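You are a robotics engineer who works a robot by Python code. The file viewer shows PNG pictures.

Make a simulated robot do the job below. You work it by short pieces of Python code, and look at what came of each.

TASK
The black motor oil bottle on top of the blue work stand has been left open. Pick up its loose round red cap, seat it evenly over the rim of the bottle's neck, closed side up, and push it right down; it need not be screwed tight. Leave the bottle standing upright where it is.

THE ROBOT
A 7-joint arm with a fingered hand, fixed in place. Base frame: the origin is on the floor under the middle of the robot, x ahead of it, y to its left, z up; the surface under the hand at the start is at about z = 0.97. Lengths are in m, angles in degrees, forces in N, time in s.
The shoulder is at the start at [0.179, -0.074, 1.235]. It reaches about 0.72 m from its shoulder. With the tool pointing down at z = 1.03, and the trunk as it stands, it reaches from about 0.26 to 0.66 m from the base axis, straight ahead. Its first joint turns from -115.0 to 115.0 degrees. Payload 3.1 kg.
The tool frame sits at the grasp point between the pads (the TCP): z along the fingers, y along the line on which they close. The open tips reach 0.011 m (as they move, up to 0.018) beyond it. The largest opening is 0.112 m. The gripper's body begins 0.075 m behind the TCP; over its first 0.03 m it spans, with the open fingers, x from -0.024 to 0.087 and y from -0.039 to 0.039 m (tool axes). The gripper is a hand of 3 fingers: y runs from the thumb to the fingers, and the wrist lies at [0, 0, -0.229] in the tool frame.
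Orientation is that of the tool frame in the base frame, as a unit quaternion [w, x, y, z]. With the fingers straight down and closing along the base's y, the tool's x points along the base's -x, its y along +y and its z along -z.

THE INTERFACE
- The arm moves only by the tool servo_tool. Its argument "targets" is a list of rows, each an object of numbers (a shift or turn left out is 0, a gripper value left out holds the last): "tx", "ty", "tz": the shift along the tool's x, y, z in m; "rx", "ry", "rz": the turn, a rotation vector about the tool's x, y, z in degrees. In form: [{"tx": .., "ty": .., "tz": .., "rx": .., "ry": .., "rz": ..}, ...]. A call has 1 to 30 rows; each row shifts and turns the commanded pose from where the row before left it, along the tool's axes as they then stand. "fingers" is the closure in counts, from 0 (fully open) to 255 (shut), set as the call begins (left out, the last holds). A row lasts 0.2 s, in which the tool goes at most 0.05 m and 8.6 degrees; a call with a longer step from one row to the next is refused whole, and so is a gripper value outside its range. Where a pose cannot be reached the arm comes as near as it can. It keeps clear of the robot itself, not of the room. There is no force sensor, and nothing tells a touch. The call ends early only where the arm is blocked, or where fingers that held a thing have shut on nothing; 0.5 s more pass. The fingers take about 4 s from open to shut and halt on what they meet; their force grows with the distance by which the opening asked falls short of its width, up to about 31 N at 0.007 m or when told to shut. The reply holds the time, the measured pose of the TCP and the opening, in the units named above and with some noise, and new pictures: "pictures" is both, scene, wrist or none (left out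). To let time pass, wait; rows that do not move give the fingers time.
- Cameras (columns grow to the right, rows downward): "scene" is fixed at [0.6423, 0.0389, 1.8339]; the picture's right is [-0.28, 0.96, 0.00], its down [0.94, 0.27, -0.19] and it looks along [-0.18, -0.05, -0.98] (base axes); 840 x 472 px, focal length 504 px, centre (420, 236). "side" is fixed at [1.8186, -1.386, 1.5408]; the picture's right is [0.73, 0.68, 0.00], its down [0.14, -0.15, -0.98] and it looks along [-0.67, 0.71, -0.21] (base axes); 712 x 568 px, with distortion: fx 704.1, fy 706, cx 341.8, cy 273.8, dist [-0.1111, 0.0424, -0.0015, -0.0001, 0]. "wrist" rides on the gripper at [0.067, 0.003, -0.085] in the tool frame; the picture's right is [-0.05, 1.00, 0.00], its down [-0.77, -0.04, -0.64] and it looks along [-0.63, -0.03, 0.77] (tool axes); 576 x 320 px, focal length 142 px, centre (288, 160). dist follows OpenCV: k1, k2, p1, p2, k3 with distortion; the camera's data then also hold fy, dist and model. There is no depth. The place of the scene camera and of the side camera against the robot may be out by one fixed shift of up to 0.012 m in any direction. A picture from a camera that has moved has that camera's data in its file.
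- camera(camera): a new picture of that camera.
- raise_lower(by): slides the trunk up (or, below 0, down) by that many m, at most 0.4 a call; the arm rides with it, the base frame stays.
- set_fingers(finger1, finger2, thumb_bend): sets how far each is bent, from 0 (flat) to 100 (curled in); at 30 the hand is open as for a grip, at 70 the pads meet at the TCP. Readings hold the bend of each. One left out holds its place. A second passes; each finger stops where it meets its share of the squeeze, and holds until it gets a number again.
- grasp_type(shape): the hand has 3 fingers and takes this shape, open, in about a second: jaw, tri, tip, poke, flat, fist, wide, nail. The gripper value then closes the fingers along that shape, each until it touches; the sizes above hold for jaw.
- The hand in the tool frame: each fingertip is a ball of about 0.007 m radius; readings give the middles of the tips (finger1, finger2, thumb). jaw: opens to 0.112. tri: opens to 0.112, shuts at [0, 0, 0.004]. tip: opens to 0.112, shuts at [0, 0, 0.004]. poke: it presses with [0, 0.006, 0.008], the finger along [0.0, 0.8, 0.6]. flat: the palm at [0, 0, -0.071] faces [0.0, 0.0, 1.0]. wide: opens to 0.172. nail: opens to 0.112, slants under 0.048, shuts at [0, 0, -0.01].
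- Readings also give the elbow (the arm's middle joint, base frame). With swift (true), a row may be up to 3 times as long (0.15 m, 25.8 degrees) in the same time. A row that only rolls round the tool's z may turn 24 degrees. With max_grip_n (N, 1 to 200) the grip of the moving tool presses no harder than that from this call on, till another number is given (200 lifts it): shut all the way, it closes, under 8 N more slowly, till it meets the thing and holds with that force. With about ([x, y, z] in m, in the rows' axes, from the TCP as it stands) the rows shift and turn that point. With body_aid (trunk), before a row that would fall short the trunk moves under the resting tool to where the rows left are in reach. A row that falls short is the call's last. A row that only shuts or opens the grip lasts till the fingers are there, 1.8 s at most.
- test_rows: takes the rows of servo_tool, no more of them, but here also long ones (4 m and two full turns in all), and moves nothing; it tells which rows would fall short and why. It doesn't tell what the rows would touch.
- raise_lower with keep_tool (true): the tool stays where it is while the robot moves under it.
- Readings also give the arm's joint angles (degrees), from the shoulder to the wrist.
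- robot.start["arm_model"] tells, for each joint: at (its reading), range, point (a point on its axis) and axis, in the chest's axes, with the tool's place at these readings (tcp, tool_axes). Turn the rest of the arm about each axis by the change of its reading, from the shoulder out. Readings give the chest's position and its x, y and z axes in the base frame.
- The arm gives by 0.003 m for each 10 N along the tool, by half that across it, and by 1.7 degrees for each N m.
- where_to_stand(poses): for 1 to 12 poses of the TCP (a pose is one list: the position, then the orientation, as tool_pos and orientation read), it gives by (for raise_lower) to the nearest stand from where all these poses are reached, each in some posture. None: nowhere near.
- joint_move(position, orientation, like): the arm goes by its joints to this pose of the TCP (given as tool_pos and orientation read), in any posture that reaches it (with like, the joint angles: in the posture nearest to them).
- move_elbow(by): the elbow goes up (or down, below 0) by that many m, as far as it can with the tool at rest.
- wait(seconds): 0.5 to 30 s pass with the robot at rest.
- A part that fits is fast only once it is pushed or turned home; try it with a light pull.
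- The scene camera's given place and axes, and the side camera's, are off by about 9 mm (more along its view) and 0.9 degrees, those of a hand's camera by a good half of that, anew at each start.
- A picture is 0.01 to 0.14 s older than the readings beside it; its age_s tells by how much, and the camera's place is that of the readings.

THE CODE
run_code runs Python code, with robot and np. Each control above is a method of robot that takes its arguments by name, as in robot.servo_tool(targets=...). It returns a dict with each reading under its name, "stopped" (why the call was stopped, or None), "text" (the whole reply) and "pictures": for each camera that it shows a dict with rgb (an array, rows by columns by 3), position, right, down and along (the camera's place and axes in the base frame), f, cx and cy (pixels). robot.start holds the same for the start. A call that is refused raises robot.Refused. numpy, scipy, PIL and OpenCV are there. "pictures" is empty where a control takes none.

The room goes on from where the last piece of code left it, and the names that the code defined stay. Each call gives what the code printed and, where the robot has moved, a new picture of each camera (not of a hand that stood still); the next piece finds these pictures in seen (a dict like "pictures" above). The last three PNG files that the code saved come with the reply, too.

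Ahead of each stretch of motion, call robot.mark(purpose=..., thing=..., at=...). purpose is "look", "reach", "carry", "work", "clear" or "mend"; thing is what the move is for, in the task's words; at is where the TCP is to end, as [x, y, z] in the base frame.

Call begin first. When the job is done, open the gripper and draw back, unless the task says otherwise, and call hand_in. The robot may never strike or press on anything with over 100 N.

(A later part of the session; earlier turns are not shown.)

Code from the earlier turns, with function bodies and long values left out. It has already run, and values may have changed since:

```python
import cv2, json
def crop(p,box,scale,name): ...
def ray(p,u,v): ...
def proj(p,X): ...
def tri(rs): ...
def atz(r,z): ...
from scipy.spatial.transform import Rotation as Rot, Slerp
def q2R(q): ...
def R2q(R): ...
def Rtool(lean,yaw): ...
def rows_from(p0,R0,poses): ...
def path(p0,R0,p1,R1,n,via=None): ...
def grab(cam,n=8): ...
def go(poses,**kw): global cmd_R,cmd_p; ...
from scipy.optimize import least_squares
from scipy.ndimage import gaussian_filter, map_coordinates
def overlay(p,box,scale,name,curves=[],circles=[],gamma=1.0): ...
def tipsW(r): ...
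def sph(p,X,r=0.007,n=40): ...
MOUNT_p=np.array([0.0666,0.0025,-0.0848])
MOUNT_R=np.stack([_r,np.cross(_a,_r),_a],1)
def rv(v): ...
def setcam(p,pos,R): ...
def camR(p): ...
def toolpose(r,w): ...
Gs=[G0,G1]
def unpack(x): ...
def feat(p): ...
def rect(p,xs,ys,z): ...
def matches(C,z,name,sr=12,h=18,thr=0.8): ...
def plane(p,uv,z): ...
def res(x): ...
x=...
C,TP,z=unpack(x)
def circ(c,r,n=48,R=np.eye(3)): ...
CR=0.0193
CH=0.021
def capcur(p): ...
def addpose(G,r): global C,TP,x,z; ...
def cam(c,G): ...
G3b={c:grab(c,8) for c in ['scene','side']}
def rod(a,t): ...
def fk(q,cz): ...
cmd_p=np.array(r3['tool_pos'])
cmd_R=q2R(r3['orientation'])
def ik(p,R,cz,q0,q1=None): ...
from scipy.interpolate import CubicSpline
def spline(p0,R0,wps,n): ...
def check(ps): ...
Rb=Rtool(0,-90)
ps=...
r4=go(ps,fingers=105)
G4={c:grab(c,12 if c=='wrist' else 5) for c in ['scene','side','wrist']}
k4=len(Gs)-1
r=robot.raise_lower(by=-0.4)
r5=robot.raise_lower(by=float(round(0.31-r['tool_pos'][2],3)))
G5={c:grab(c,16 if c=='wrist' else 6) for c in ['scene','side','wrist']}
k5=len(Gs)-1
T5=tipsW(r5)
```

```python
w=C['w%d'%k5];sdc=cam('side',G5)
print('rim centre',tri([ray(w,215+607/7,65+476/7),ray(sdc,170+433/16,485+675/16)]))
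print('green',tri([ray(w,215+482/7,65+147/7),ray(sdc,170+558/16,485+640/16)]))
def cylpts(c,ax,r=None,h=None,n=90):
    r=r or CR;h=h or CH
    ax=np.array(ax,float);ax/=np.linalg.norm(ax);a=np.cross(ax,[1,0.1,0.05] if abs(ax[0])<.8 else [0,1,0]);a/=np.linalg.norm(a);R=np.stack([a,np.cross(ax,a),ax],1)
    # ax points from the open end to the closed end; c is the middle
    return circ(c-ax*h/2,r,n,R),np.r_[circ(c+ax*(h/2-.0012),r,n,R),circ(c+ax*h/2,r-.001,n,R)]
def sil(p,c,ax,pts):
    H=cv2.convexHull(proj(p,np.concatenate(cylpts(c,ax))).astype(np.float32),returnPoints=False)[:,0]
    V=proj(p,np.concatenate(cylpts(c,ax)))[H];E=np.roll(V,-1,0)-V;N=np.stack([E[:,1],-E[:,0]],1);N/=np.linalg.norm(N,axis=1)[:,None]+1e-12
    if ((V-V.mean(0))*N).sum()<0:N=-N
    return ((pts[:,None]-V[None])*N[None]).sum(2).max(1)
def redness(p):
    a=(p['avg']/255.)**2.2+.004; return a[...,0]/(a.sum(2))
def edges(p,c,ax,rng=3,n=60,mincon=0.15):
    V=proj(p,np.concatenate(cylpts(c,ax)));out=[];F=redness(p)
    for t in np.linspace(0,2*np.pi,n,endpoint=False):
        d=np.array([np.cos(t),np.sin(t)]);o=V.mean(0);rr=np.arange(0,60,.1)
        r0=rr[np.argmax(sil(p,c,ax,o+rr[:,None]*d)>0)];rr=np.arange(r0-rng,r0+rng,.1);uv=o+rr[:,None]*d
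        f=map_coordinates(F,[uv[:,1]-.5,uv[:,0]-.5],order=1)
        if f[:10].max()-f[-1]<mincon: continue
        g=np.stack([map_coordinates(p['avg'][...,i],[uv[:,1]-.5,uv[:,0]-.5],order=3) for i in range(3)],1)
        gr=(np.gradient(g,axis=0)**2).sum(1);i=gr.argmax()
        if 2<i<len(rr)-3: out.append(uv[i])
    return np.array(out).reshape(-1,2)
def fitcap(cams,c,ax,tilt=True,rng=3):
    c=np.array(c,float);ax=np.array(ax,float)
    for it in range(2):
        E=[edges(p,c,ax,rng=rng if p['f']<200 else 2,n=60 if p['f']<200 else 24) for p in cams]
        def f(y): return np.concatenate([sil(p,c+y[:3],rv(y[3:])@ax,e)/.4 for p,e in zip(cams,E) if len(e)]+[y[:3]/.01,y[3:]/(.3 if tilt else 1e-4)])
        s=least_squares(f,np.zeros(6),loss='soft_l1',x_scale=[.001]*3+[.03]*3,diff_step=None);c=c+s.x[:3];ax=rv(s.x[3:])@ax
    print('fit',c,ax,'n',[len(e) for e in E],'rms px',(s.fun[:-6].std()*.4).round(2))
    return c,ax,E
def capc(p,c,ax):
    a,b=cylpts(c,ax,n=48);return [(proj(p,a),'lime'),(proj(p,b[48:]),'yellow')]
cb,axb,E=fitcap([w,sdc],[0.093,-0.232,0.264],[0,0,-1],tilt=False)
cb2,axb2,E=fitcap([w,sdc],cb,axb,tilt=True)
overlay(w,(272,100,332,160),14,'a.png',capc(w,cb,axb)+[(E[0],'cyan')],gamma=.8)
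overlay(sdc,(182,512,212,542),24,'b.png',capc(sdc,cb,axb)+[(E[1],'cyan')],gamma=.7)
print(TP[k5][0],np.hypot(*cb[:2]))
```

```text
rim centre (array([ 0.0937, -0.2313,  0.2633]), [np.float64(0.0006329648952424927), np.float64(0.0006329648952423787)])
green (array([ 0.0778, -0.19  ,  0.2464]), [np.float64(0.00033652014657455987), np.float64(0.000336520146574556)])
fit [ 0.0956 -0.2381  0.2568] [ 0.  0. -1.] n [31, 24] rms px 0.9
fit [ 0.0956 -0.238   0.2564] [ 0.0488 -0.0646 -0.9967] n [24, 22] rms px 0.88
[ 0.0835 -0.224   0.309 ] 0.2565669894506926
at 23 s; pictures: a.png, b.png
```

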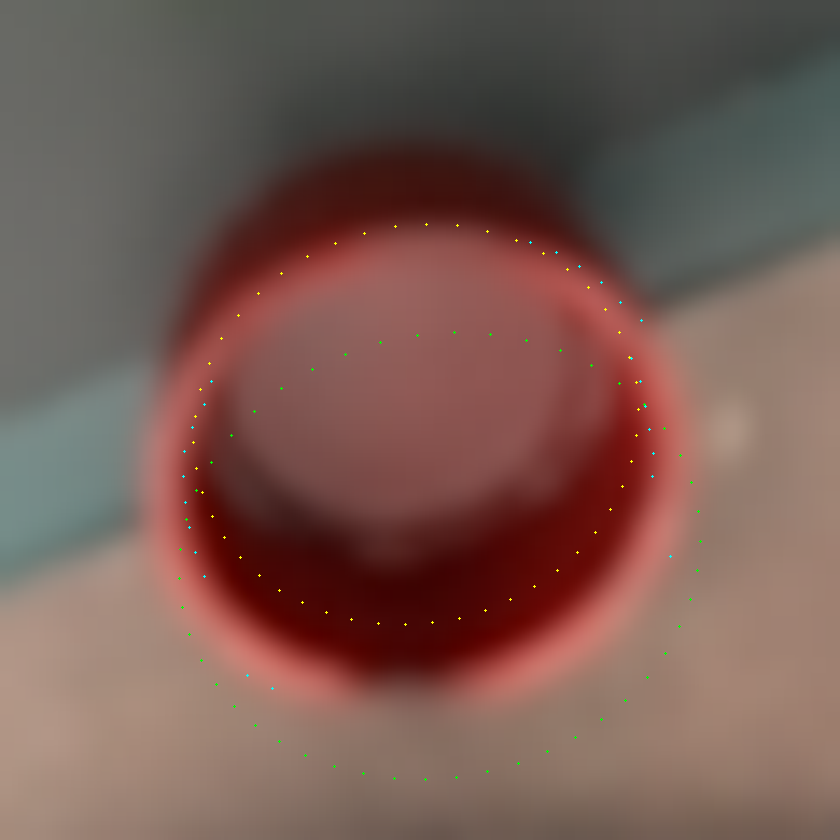

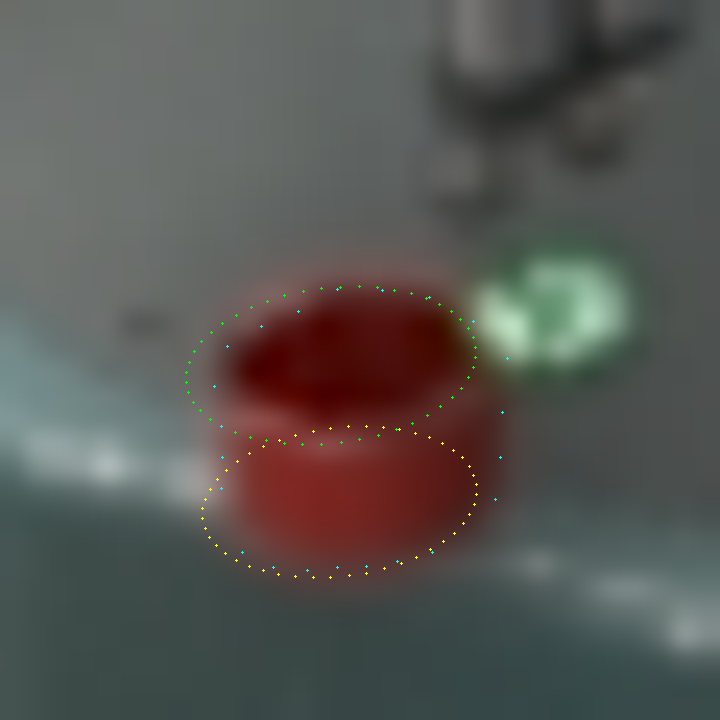

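```python
ow=np.array([(410,138),(300,170),(220,250),(175,340),(143,470),(165,580),(240,665),(330,705),(480,705),(590,650),(665,560),(695,450),(665,335),(600,235),(520,165)])/14+[272,100]
rimw=np.array([(165,470),(185,570),(250,650),(330,685),(490,688),(590,625),(655,535),(675,440),(640,335),(550,255),(440,232),(340,252),(240,315)])/14+[272,100]
os_=np.array([(212,400),(215,480),(260,560),(345,590),(440,562),(500,490),(507,420),(470,295),(380,265),(290,285),(225,335)])/24+[182,512]
def cdist(p,pts3,uv):
    V=proj(p,pts3);E=np.roll(V,-1,0)-V;N=np.stack([E[:,1],-E[:,0]],1);N/=np.linalg.norm(N,axis=1)[:,None]
    if ((V-V.mean(0))*N).sum()<0:N=-N
    return ((uv[:,None]-V[None])*N[None]).sum(2).max(1)
c0=np.array([0.0937,-0.2313,0.254]);a0=np.array([0,0,-1.])
for ts in [1e-4,.3]:
  for ws in [1,0.001]:
    def f(y):
        c=c0+y[:3];ax=rv(y[3:6])@a0
        return np.r_[sil(w,c,ax,ow)/.4,cdist(w,cylpts(c,ax,r=CR-.0011)[0],rimw)/.4,ws*sil(sdc,c,ax,os_+y[6:])/.4,y[3:6]/ts,y[6:]/.6]
    s=least_squares(f,np.zeros(8),x_scale=[.001]*3+[.03]*3+[.5]*2)
    print(ts,ws,c0+s.x[:3],rv(s.x[3:6])@a0,s.x[6:],s.cost)
    if ws==1: cb,axb=c0+s.x[:3],rv(s.x[3:6])@a0
overlay(w,(272,100,332,160),14,'a.png',capc(w,cb,axb),gamma=.8)
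overlay(sdc,(182,512,212,542),24,'b.png',capc(sdc,cb,axb),gamma=.7)
cmd_p=cmd_p+[0,0,-0.4+round(0.31-0.3995,3)];print(cmd_p)
for yaw in [-90,-70]:
  for zz in [0.264,0.262,0.26,0.258,0.256]:
    print(yaw,zz,robot.test_rows(targets=rows_from(cmd_p,cmd_R,[([0.092,-0.231,zz],Rtool(0,yaw))]))['text'])
```

```text
0.0001 1 [ 0.0941 -0.2312  0.2567] [ 0. -0. -1.] [ 0.489  -0.6752] 54.69630154183736
0.0001 0.001 [ 0.0941 -0.231   0.2569] [ 0. -0. -1.] [ 0. -0.] 48.46399455298934
0.3 1 [ 0.0942 -0.2319  0.2561] [ 0.0142 -0.107  -0.9942] [ 0.3112 -0.4393] 22.786347493618727
0.3 0.001 [ 0.0943 -0.2319  0.2563] [ 0.0315 -0.1172 -0.9926] [ 0. -0.] 11.554920562859817
[ 0.082 -0.225  0.31 ]
-90 0.264 every row is in reach
fingertips at the last pose, as now bent (base frame): [[0.133, -0.219, 0.257], [0.132, -0.239, 0.258], [0.052, -0.229, 0.259]]
-90 0.262 every row is in reach
fingertips at the last pose, as now bent (base frame): [[0.133, -0.219, 0.255], [0.132, -0.239, 0.256], [0.052, -0.229, 0.257]]
-90 0.26 every row is in reach
fingertips at the last pose, as now bent (base frame): [[0.133, -0.219, 0.253], [0.132, -0.239, 0.254], [0.052, -0.229, 0.255]]
-90 0.258 every row is in reach
fingertips at the last pose, as now bent (base frame): [[0.133, -0.219, 0.251], [0.132, -0.239, 0.252], [0.052, -0.229, 0.253]]
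-90 0.256 would fall short: row 1 (row 1: the arm would meet the robot's body; short by 0.004 m and 0.0 degrees; no clear posture reaches the last pose from here; with body_aid the robot looks for a place from which the rows are in reach)
fingertips at the last pose, as now bent (base frame): [[0.133, -0.219, 0.249], [0.132, -0.239, 0.25], [0.052, -0.229, 0.251]]
-70 0.264 every row is in reach
fingertips at the last pose, as now bent (base frame): [[0.127, -0.206, 0.257], [0.133, -0.225, 0.258], [0.055, -0.243, 0.259]]
-70 0.262 every row is in reach
fingertips at the last pose, as now bent (base frame): [[0.127, -0.206, 0.255], [0.133, -0.225, 0.256], [0.055, -0.243, 0.257]]
-70 0.26 every row is in reach
fingertips at the last pose, as now bent (base frame): [[0.127, -0.206, 0.253], [0.133, -0.225, 0.254], [0.055, -0.243, 0.255]]
-70 0.258 every row is in reach
fingertips at the last pose, as now bent (base frame): [[0.127, -0.206, 0.251], [0.133, -0.225, 0.252], [0.055, -0.243, 0.253]]
-70 0.256 would fall short: row 1 (row 1: the arm would meet the robot's body; short by 0.004 m and 1.0 degrees; no clear posture reaches the last pose from here; with body_aid the robot looks for a place from which the rows are in reach)
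fingertips at the last pose, as now bent (base frame): [[0.127, -0.206, 0.249], [0.133, -0.225, 0.25], [0.055, -0.243, 0.251]]
at 23 s; pictures: scene, wrist, side, a.png, b.png
```

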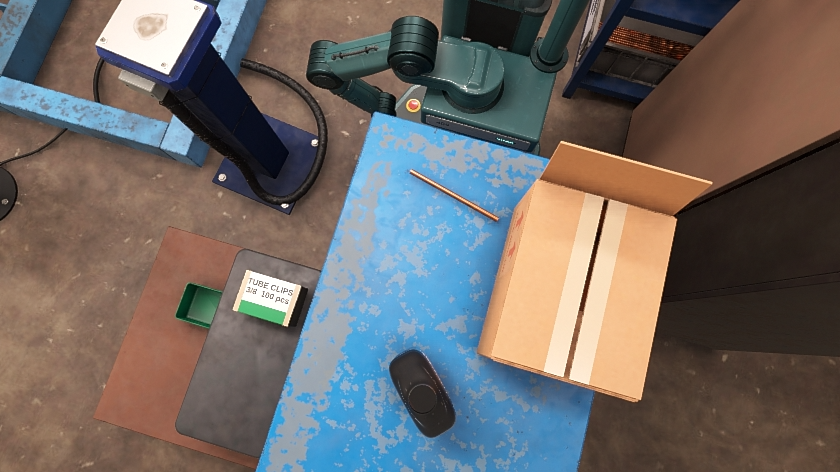

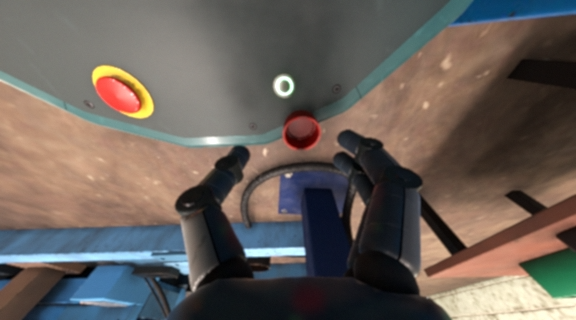

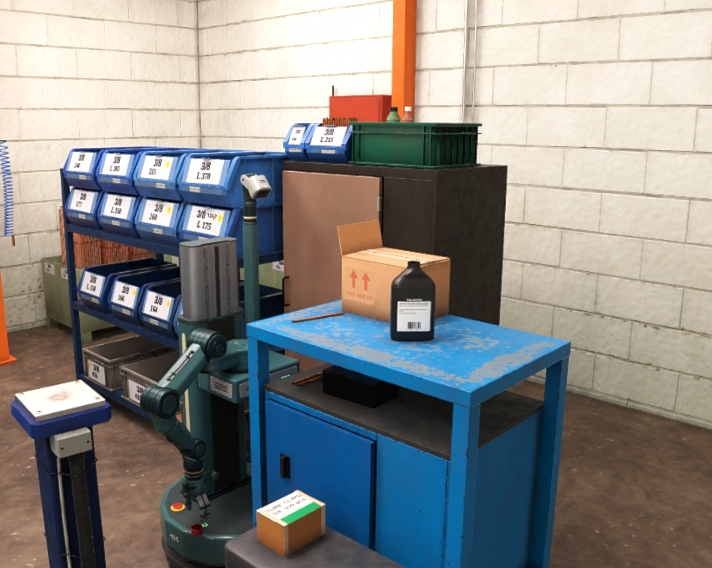

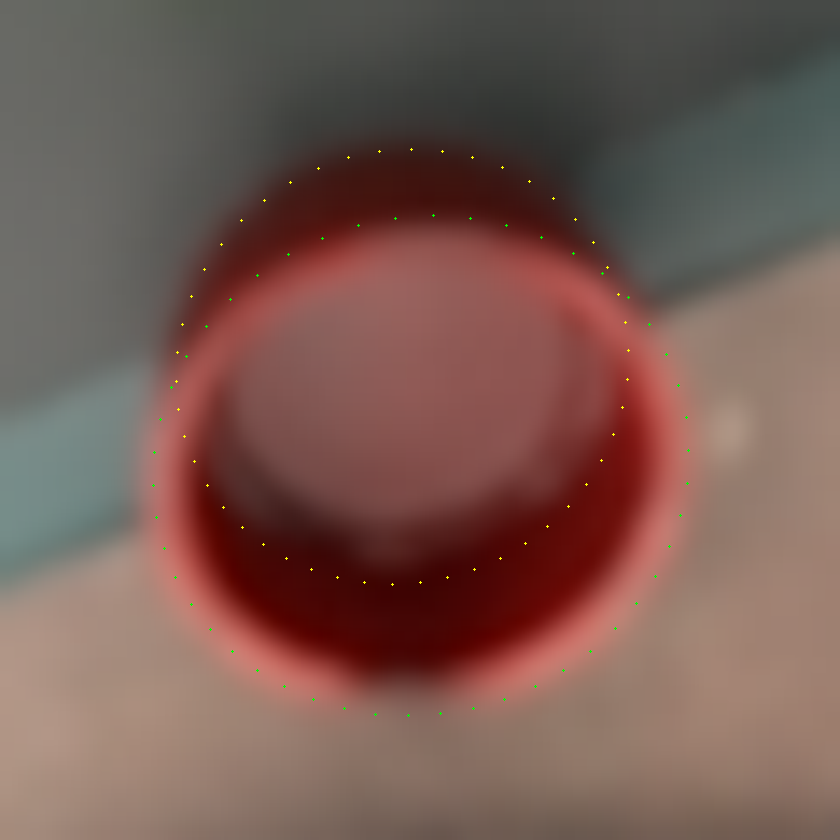

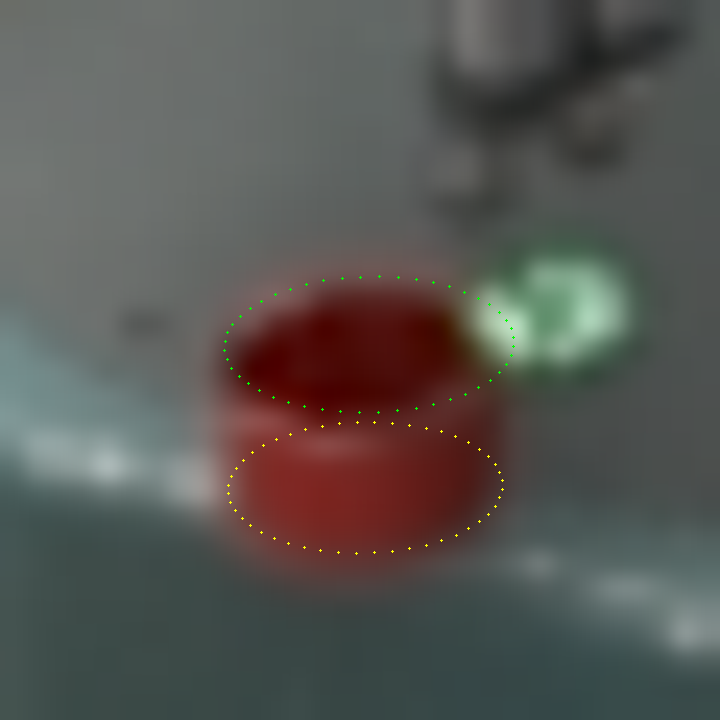

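```python
gp2=np.array([0.0923,-0.2322,0.261])
robot.mark(purpose='mend',thing='red cap',at=gp2.tolist())
ps=path(cmd_p,cmd_R,gp2,Rb,6,via=[[0.0923,-0.2322,0.295]])
assert check(ps)
r6=go(ps,max_grip_n=3)
G6={c:grab(c,16 if c=='wrist' else 6) for c in ['side','wrist']}
addpose(G6,r6);k6=len(Gs)-1;w=C['w%d'%k6];T=tipsW(r6)
cb=np.array([0.0941,-0.2312,0.256]);axb=np.array([0,0,-1.])
print(TP[k6][0],T)
overlay(w,(225,105,365,195),8,'a.png',capc(w,cb,axb)+[(sph(w,X),'cyan') for X in T],gamma=.7)
overlay(cam('side',G6),(175,500,220,545),20,'b.png',capc(C['side'],cb,axb)+[(sph(C['side'],X),'cyan') for X in T],gamma=.6)
```

```text
max step 0.011 0.0
every row is in reach
fingertips at the last pose, as now bent (base frame): [[0.134, -0.22, 0.254], [0.133, -0.24, 0.255], [0.053, -0.23, 0.256]]
t: 24.9
tool_pos: [0.0937, -0.2299, 0.26]
orientation: [0.0, 0.706, 0.708, 0.003]
opening: 0.0666
shape: jaw
bend: [46.0, 47.0, 46.0]
fingertips: [[0.0097, 0.0397, 0.0055], [-0.0096, 0.039, 0.0034], [0.0, -0.0415, 0.0035]]
joint angles: [83.9, -5.0, 121.6, 89.8, -0.4, -31.3, -78.8]
elbow: [0.1079, -0.3189, 0.7004]
joints allow a turn about the tool's z of: [290.0, -120.0]
trunk travel left (down, up): [-0.429, 0.561]
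chest position: [-0.0015, -0.0004, 0.8521]
chest axes: [[1.0, 0.0, 0.0005], [0.0, 1.0, 0.0011], [-0.0005, -0.0011, 1.0]]
cmd [ 0.0923 -0.2322  0.261 ] err [ 0.0014  0.0023 -0.001 ] [ 0.24 -0.24  0.16]
[ 0.0935 -0.2308  0.2602] [[ 0.1334 -0.2201  0.2547]
 [ 0.1327 -0.2394  0.2567]
 [ 0.0522 -0.23    0.2563]]
at 25 s; pictures: scene, wrist, side, a.png, b.png
```

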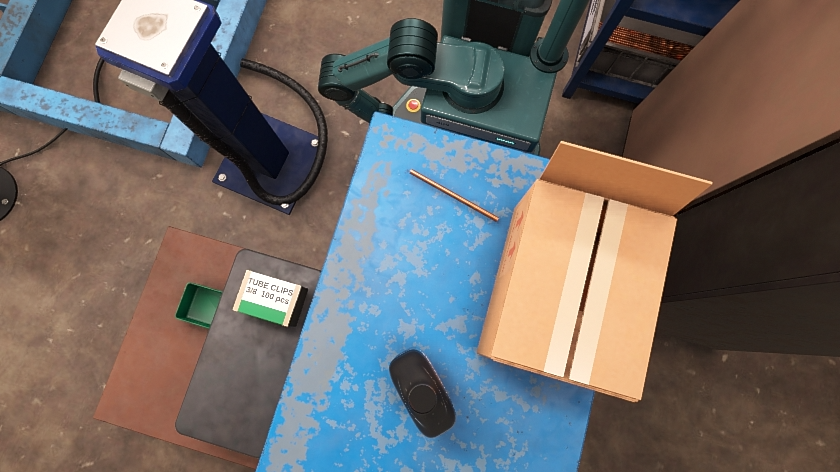

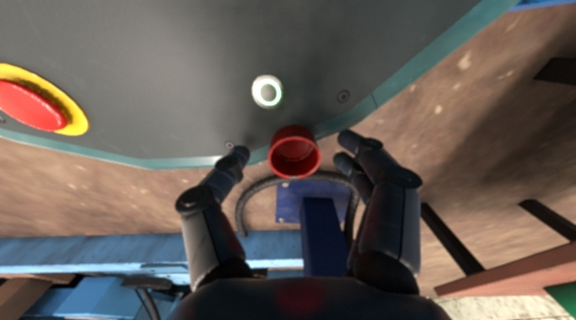

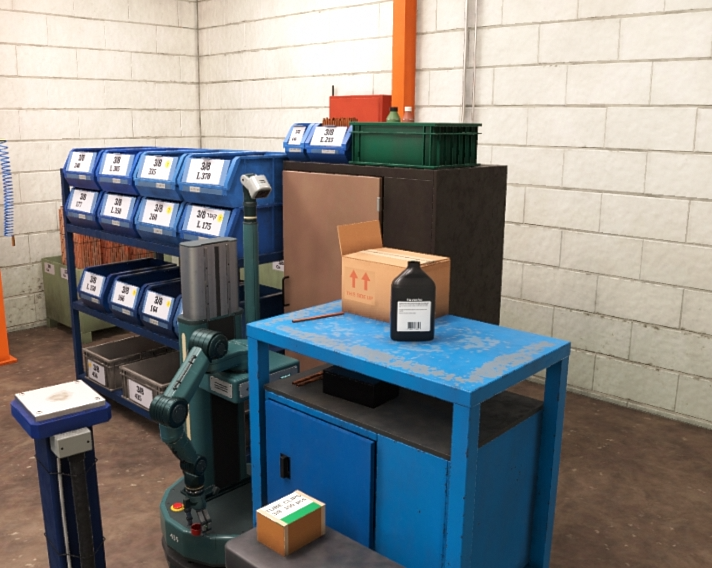

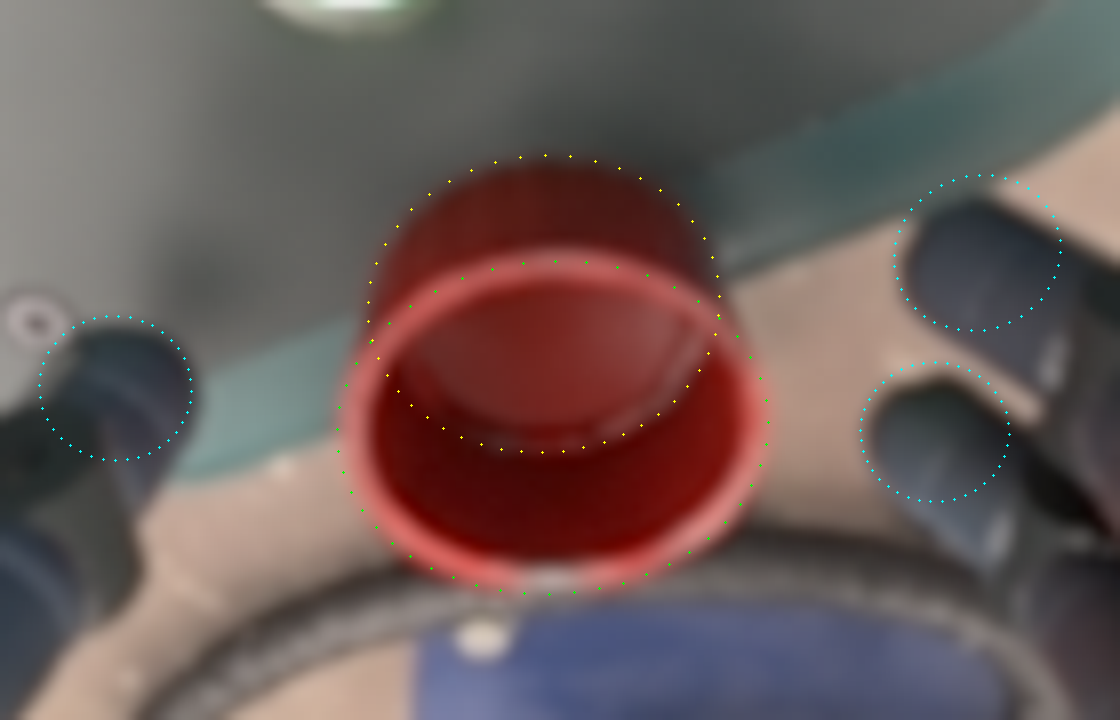

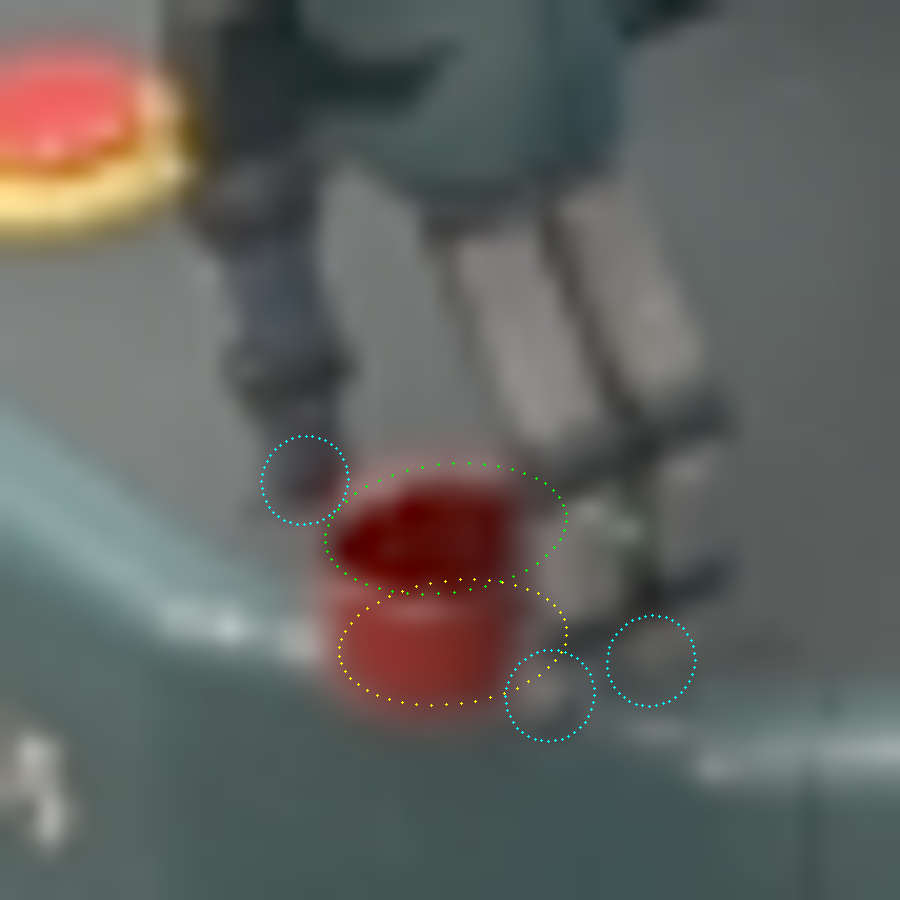

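```python
robot.mark(purpose='mend',thing='red cap',at=gp2.tolist())
r7=go([(cmd_p,cmd_R)],fingers=172,max_grip_n=3)
def ysum(r):
    f=np.array(r['fingertips']);return round((f[0,1]+f[1,1])/2-f[2,1],4)
print(ysum(r7))
def wcam(r,n=12):
    g=grab('wrist',n);p,R=toolpose(r,g)
    q=setcam(g,p+R@(MOUNT_p+x[12:15]),R@rv(x[15:18])@MOUNT_R);q['tp']=p;q['tR']=R;return q
w7=wcam(r7);T=tipsW(r7)
overlay(w7,(225,105,365,195),8,'a.png',capc(w7,cb,axb)+[(sph(w7,X),'cyan') for X in T],gamma=.7)
```

```text
t: 26.2
tool_pos: [0.094, -0.2298, 0.2599]
orientation: [0.0, 0.706, 0.708, 0.003]
opening: 0.037
shape: jaw
bend: [57.0, 57.0, 57.0]
fingertips: [[0.0098, 0.0256, 0.0036], [-0.0095, 0.0257, 0.0042], [0.0002, -0.0265, 0.0034]]
joint angles: [83.8, -5.0, 121.7, 89.7, -0.4, -31.3, -78.7]
elbow: [0.1079, -0.3189, 0.7004]
joints allow a turn about the tool's z of: [290.0, -120.0]
trunk travel left (down, up): [-0.429, 0.561]
chest position: [-0.0015, -0.0004, 0.8521]
chest axes: [[1.0, 0.0, 0.0005], [0.0, 1.0, 0.0011], [-0.0005, -0.0011, 1.0]]
cmd [ 0.0923 -0.2322  0.261 ] err [ 0.0017  0.0024 -0.0011] [ 0.24 -0.24  0.16]
0.0522
at 26 s; pictures: scene, wrist, side, a.png
```

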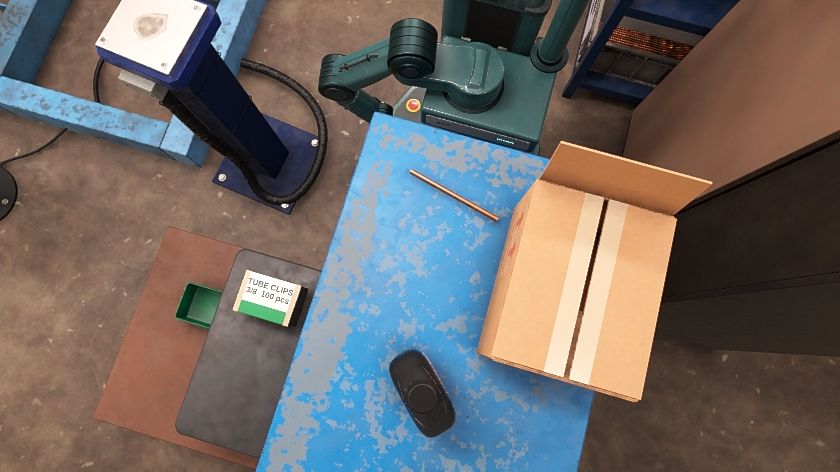

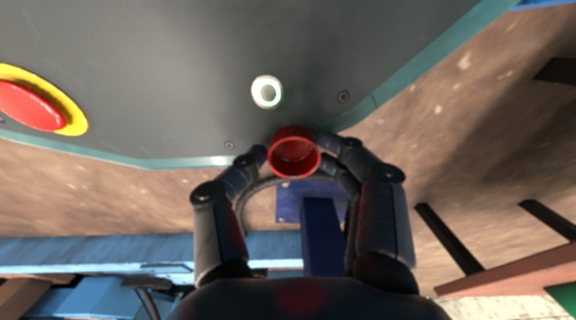

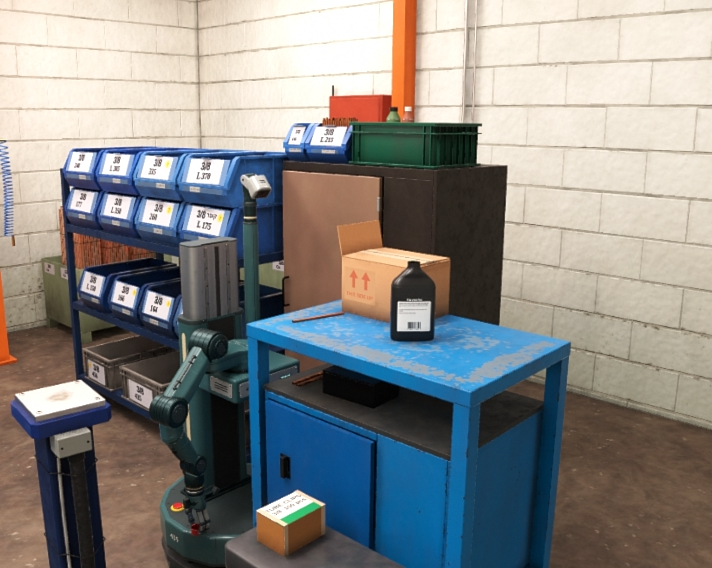

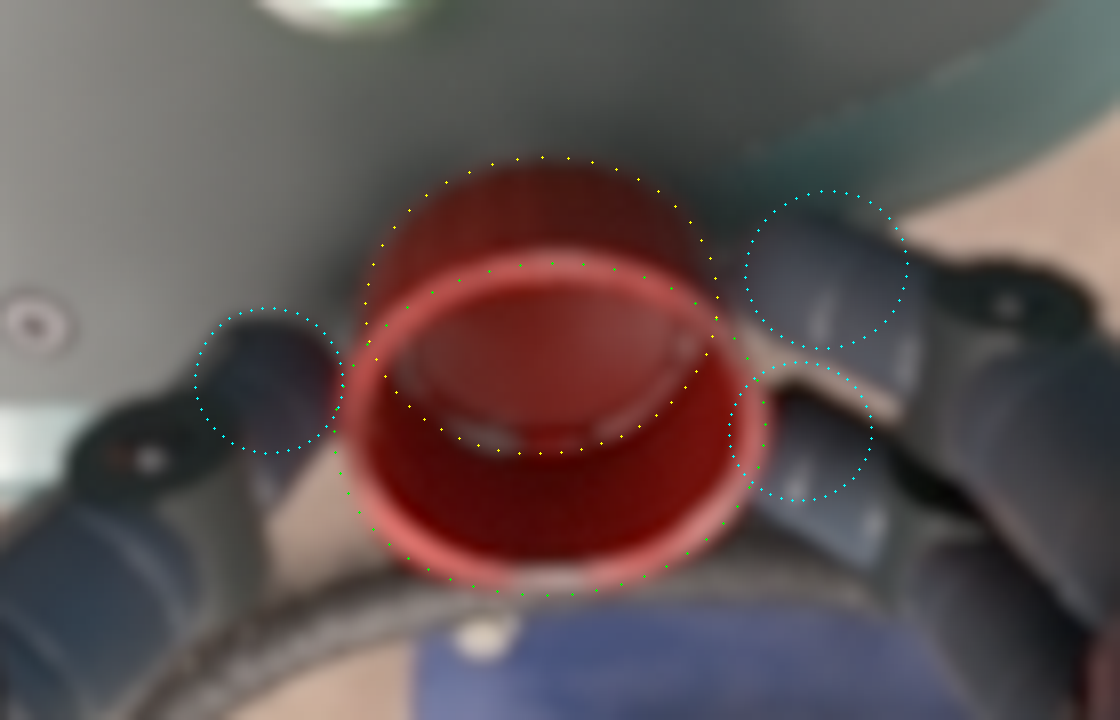

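```python
r8=go([(cmd_p,cmd_R)]*2,fingers=179,max_grip_n=3)
print(ysum(r8))
w8=wcam(r8);T=tipsW(r8)
overlay(w8,(225,105,365,195),8,'a.png',capc(w8,cb,axb)+[(sph(w8,X),'cyan') for X in T],gamma=.7)
def shift(a,b,box):
    A=a['avg'][box[1]:box[3],box[0]:box[2],0].astype(np.float32);B=b['avg'][box[1]-6:box[3]+6,box[0]-6:box[2]+6,0].astype(np.float32)
    m=cv2.matchTemplate(B,A,cv2.TM_CCOEFF_NORMED);i,j=np.unravel_index(m.argmax(),m.shape)
    if i in(0,12) or j in(0,12): return (j-6,i-6,'edge')
    return np.round([j-6+.5*(m[i,j-1]-m[i,j+1])/(m[i,j-1]-2*m[i,j]+m[i,j+1]),i-6+.5*(m[i-1,j]-m[i+1,j])/(m[i-1,j]-2*m[i,j]+m[i+1,j]),m.max()],2)
BX=(270,132,320,180)
print(shift(G6['wrist'],w7,BX),shift(w7,w8,BX))
```

```text
t: 26.8
tool_pos: [0.094, -0.2298, 0.26]
orientation: [0.0, 0.706, 0.708, 0.003]
opening: 0.0343
shape: jaw
bend: [58.0, 57.0, 58.0]
fingertips: [[0.01, 0.023, 0.004], [-0.0098, 0.0248, 0.0049], [-0.0008, -0.024, 0.003]]
joint angles: [83.8, -5.0, 121.7, 89.8, -0.4, -31.3, -78.7]
elbow: [0.1079, -0.3189, 0.7004]
joints allow a turn about the tool's z of: [290.0, -120.0]
trunk travel left (down, up): [-0.429, 0.561]
chest position: [-0.0015, -0.0004, 0.8521]
chest axes: [[1.0, 0.0, 0.0005], [0.0, 1.0, 0.0011], [-0.0005, -0.0011, 1.0]]
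cmd [ 0.0923 -0.2322  0.261 ] err [ 0.0017  0.0024 -0.001 ] [ 0.24 -0.24  0.16]
0.0479
[-0.46  0.11  0.95] [0.61 0.06 0.98]
at 27 s; pictures: scene, wrist, side, a.png
```

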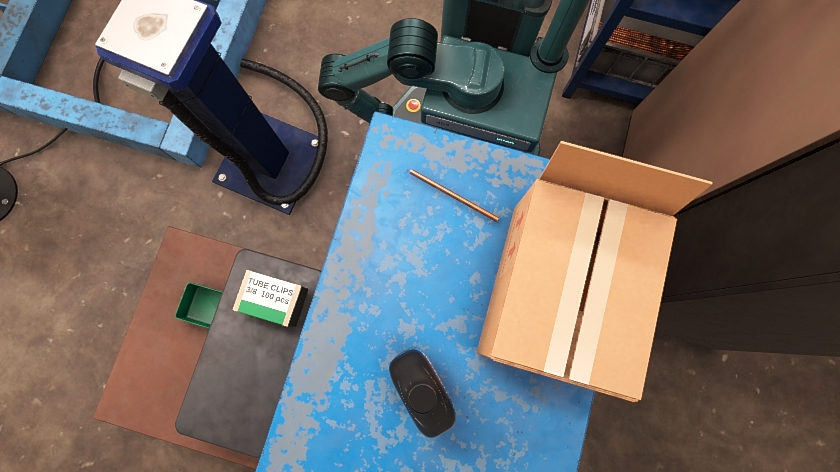

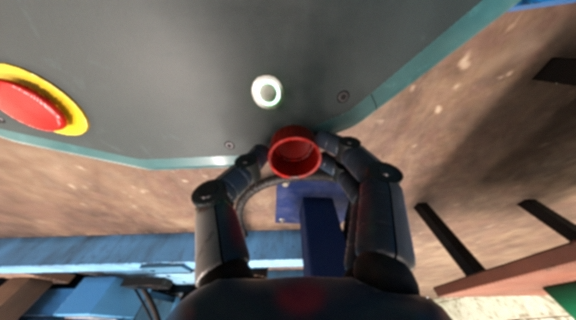

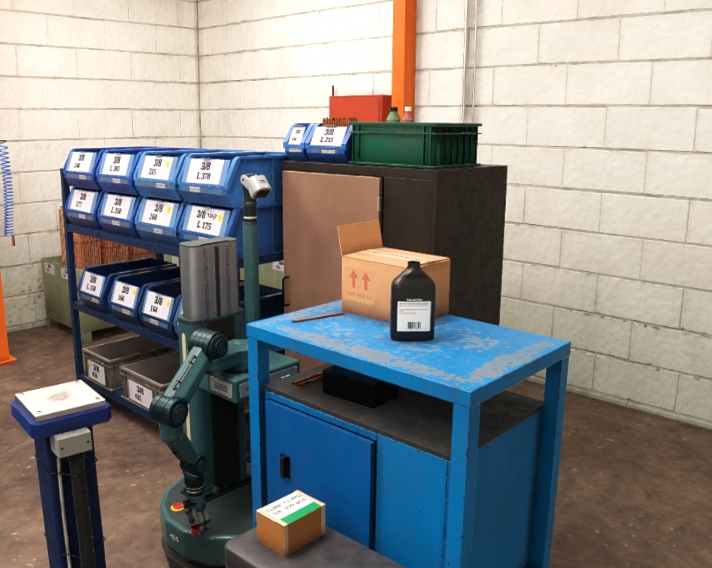

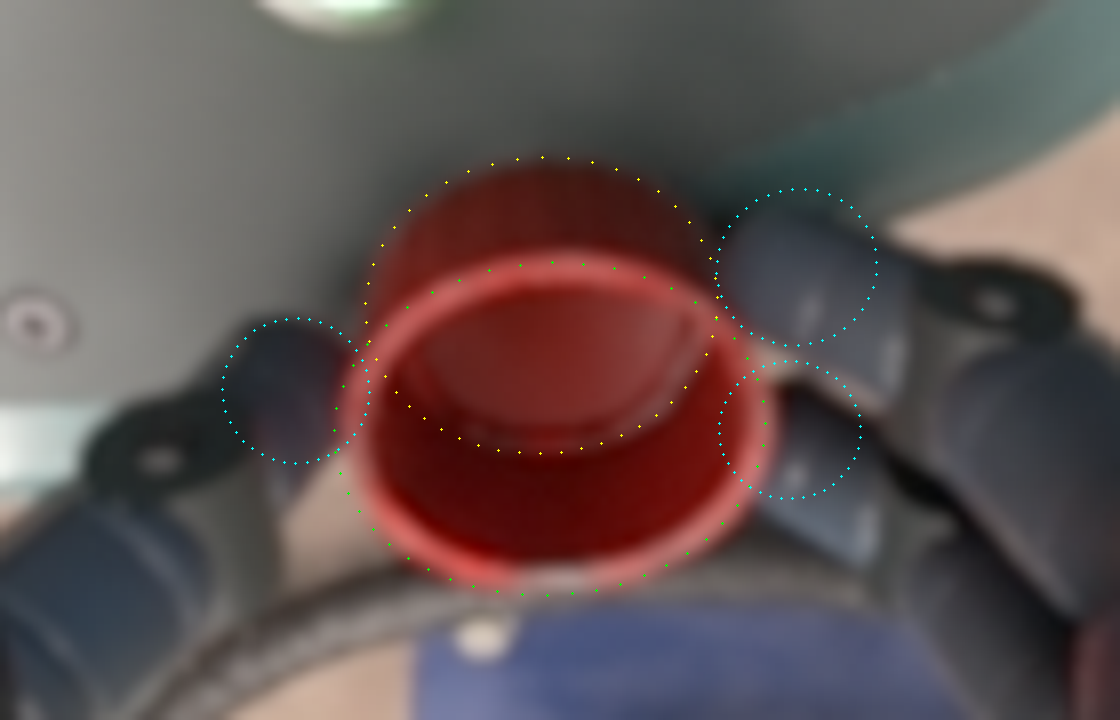

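```python
tgt=cmd_p+[0,0.003,0.008]
robot.mark(purpose='mend',thing='red cap',at=tgt.tolist())
r9=go([(cmd_p+[0,0,0.002],Rb),(cmd_p+[0,0.001,0.005],Rb),(tgt,Rb)])
w9=wcam(r9);print(ysum(r9),shift(w8,w9,BX))
overlay(w9,(225,105,365,195),8,'a.png',capc(w8,cb,axb),gamma=.7)
g=grab('side',5);overlay(g,(175,500,220,545),20,'b.png',capc(C['side'],cb,axb),gamma=.6)
```

```text
t: 27.9
tool_pos: [0.0933, -0.2274, 0.267]
orientation: [0.0, 0.706, 0.708, 0.003]
opening: 0.0342
shape: jaw
bend: [58.0, 57.0, 58.0]
fingertips: [[0.01, 0.023, 0.004], [-0.0102, 0.0247, 0.0036], [-0.0008, -0.024, 0.003]]
joint angles: [83.8, -5.1, 120.4, 92.7, -0.4, -33.0, -78.7]
elbow: [0.1082, -0.3228, 0.7047]
joints allow a turn about the tool's z of: [290.0, -120.0]
trunk travel left (down, up): [-0.429, 0.561]
chest position: [-0.0015, -0.0004, 0.8521]
chest axes: [[1.0, 0.0, 0.0005], [0.0, 1.0, 0.0011], [-0.0005, -0.0011, 1.0]]
cmd [ 0.0923 -0.2292  0.269 ] err [ 0.001   0.0018 -0.002 ] [ 0.24 -0.24  0.16]
0.0479 [-0.23 -0.    0.98]
at 28 s; pictures: scene, wrist, side, a.png, b.png
```

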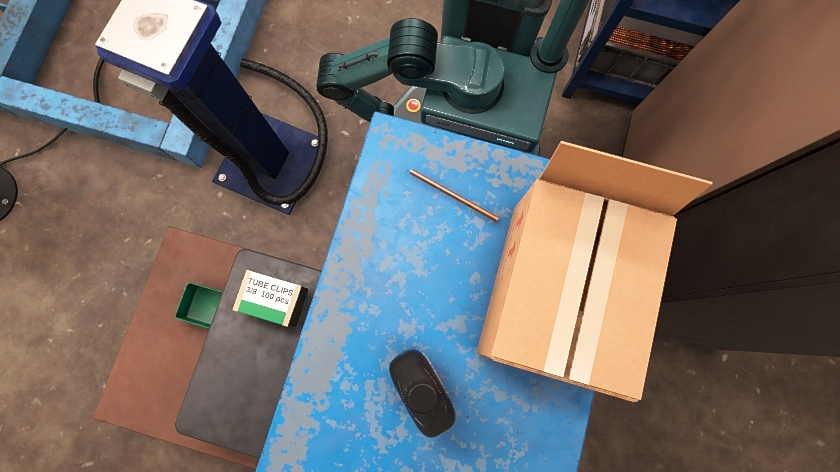

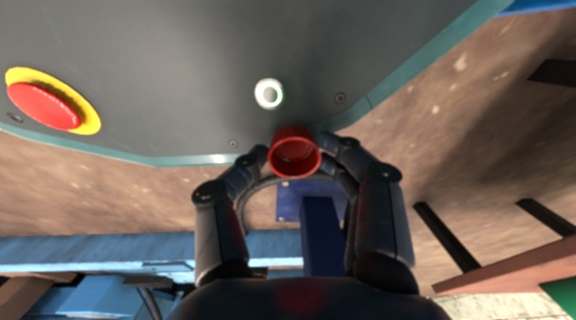

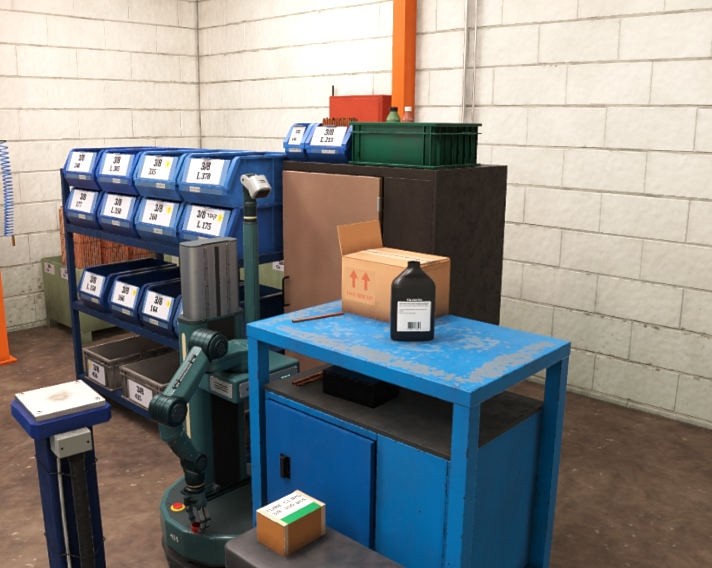

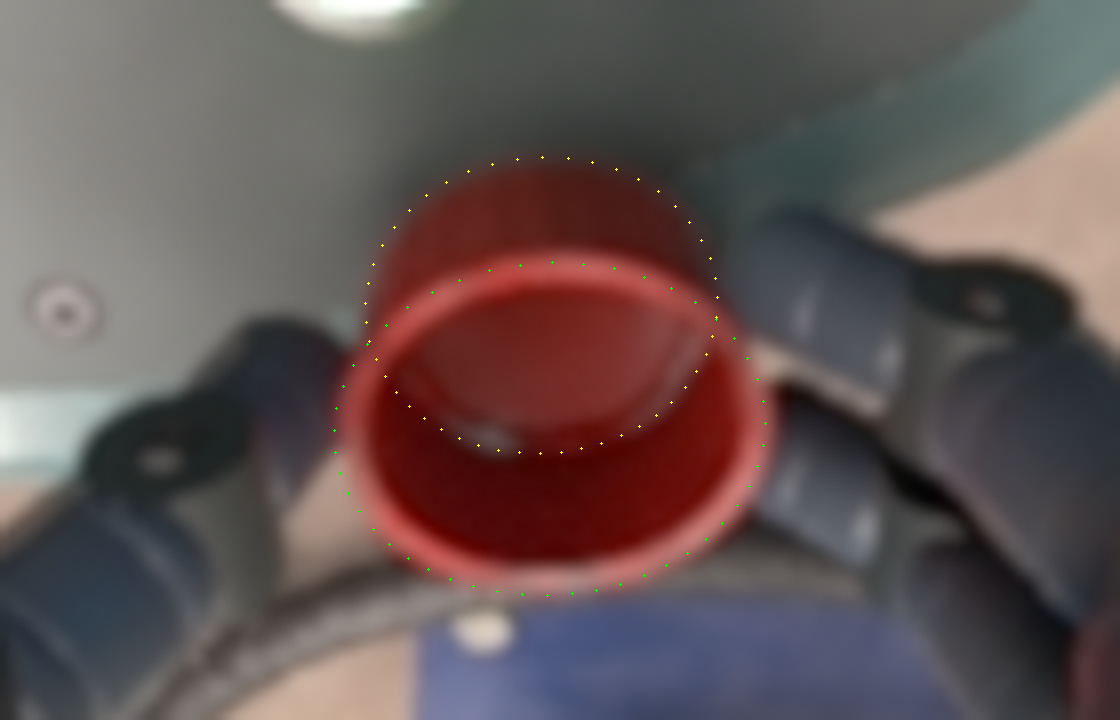

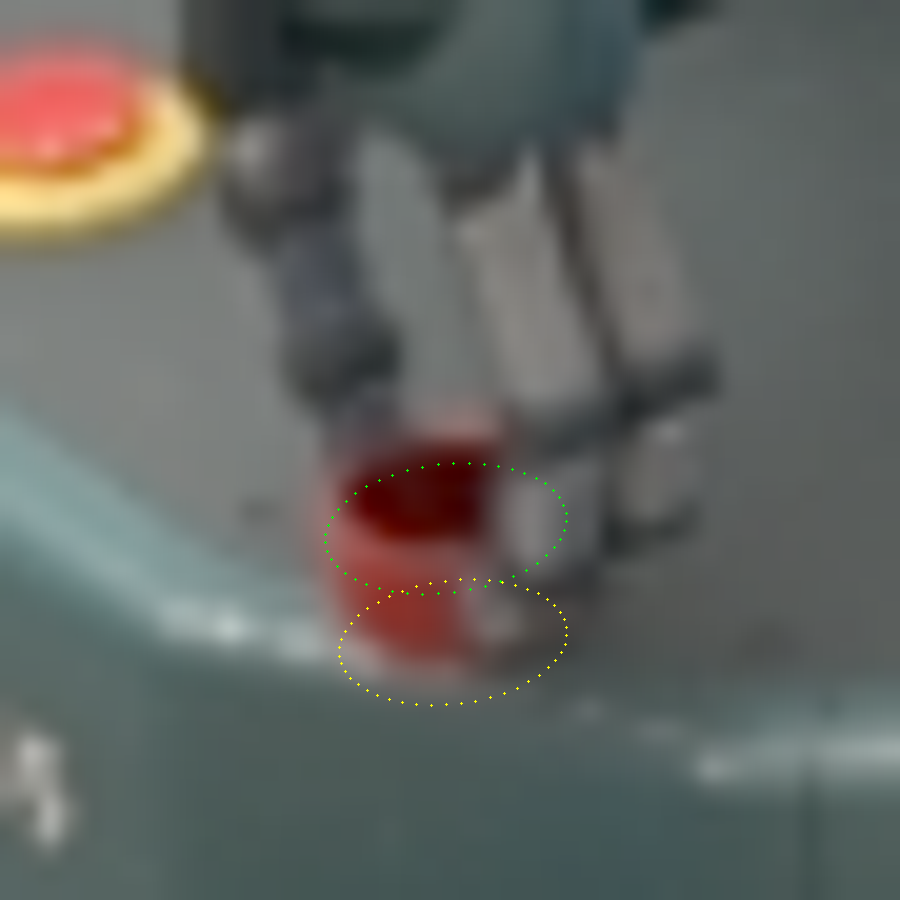

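```python
r10=robot.wait(seconds=3);w10=wcam(r10);print(r10['t'],r10['opening'],r10['fingertips'],shift(w9,w10,BX))
overlay(w10,(225,105,365,195),8,'a.png',capc(w8,cb,axb),gamma=.7)
```

```text
30.9 0.0342 [[0.01, 0.023, 0.004], [-0.0102, 0.0247, 0.0036], [-0.0008, -0.024, 0.003]] [-0.01 -0.01  1.  ]
at 31 s; pictures: scene, wrist, side, a.png
```

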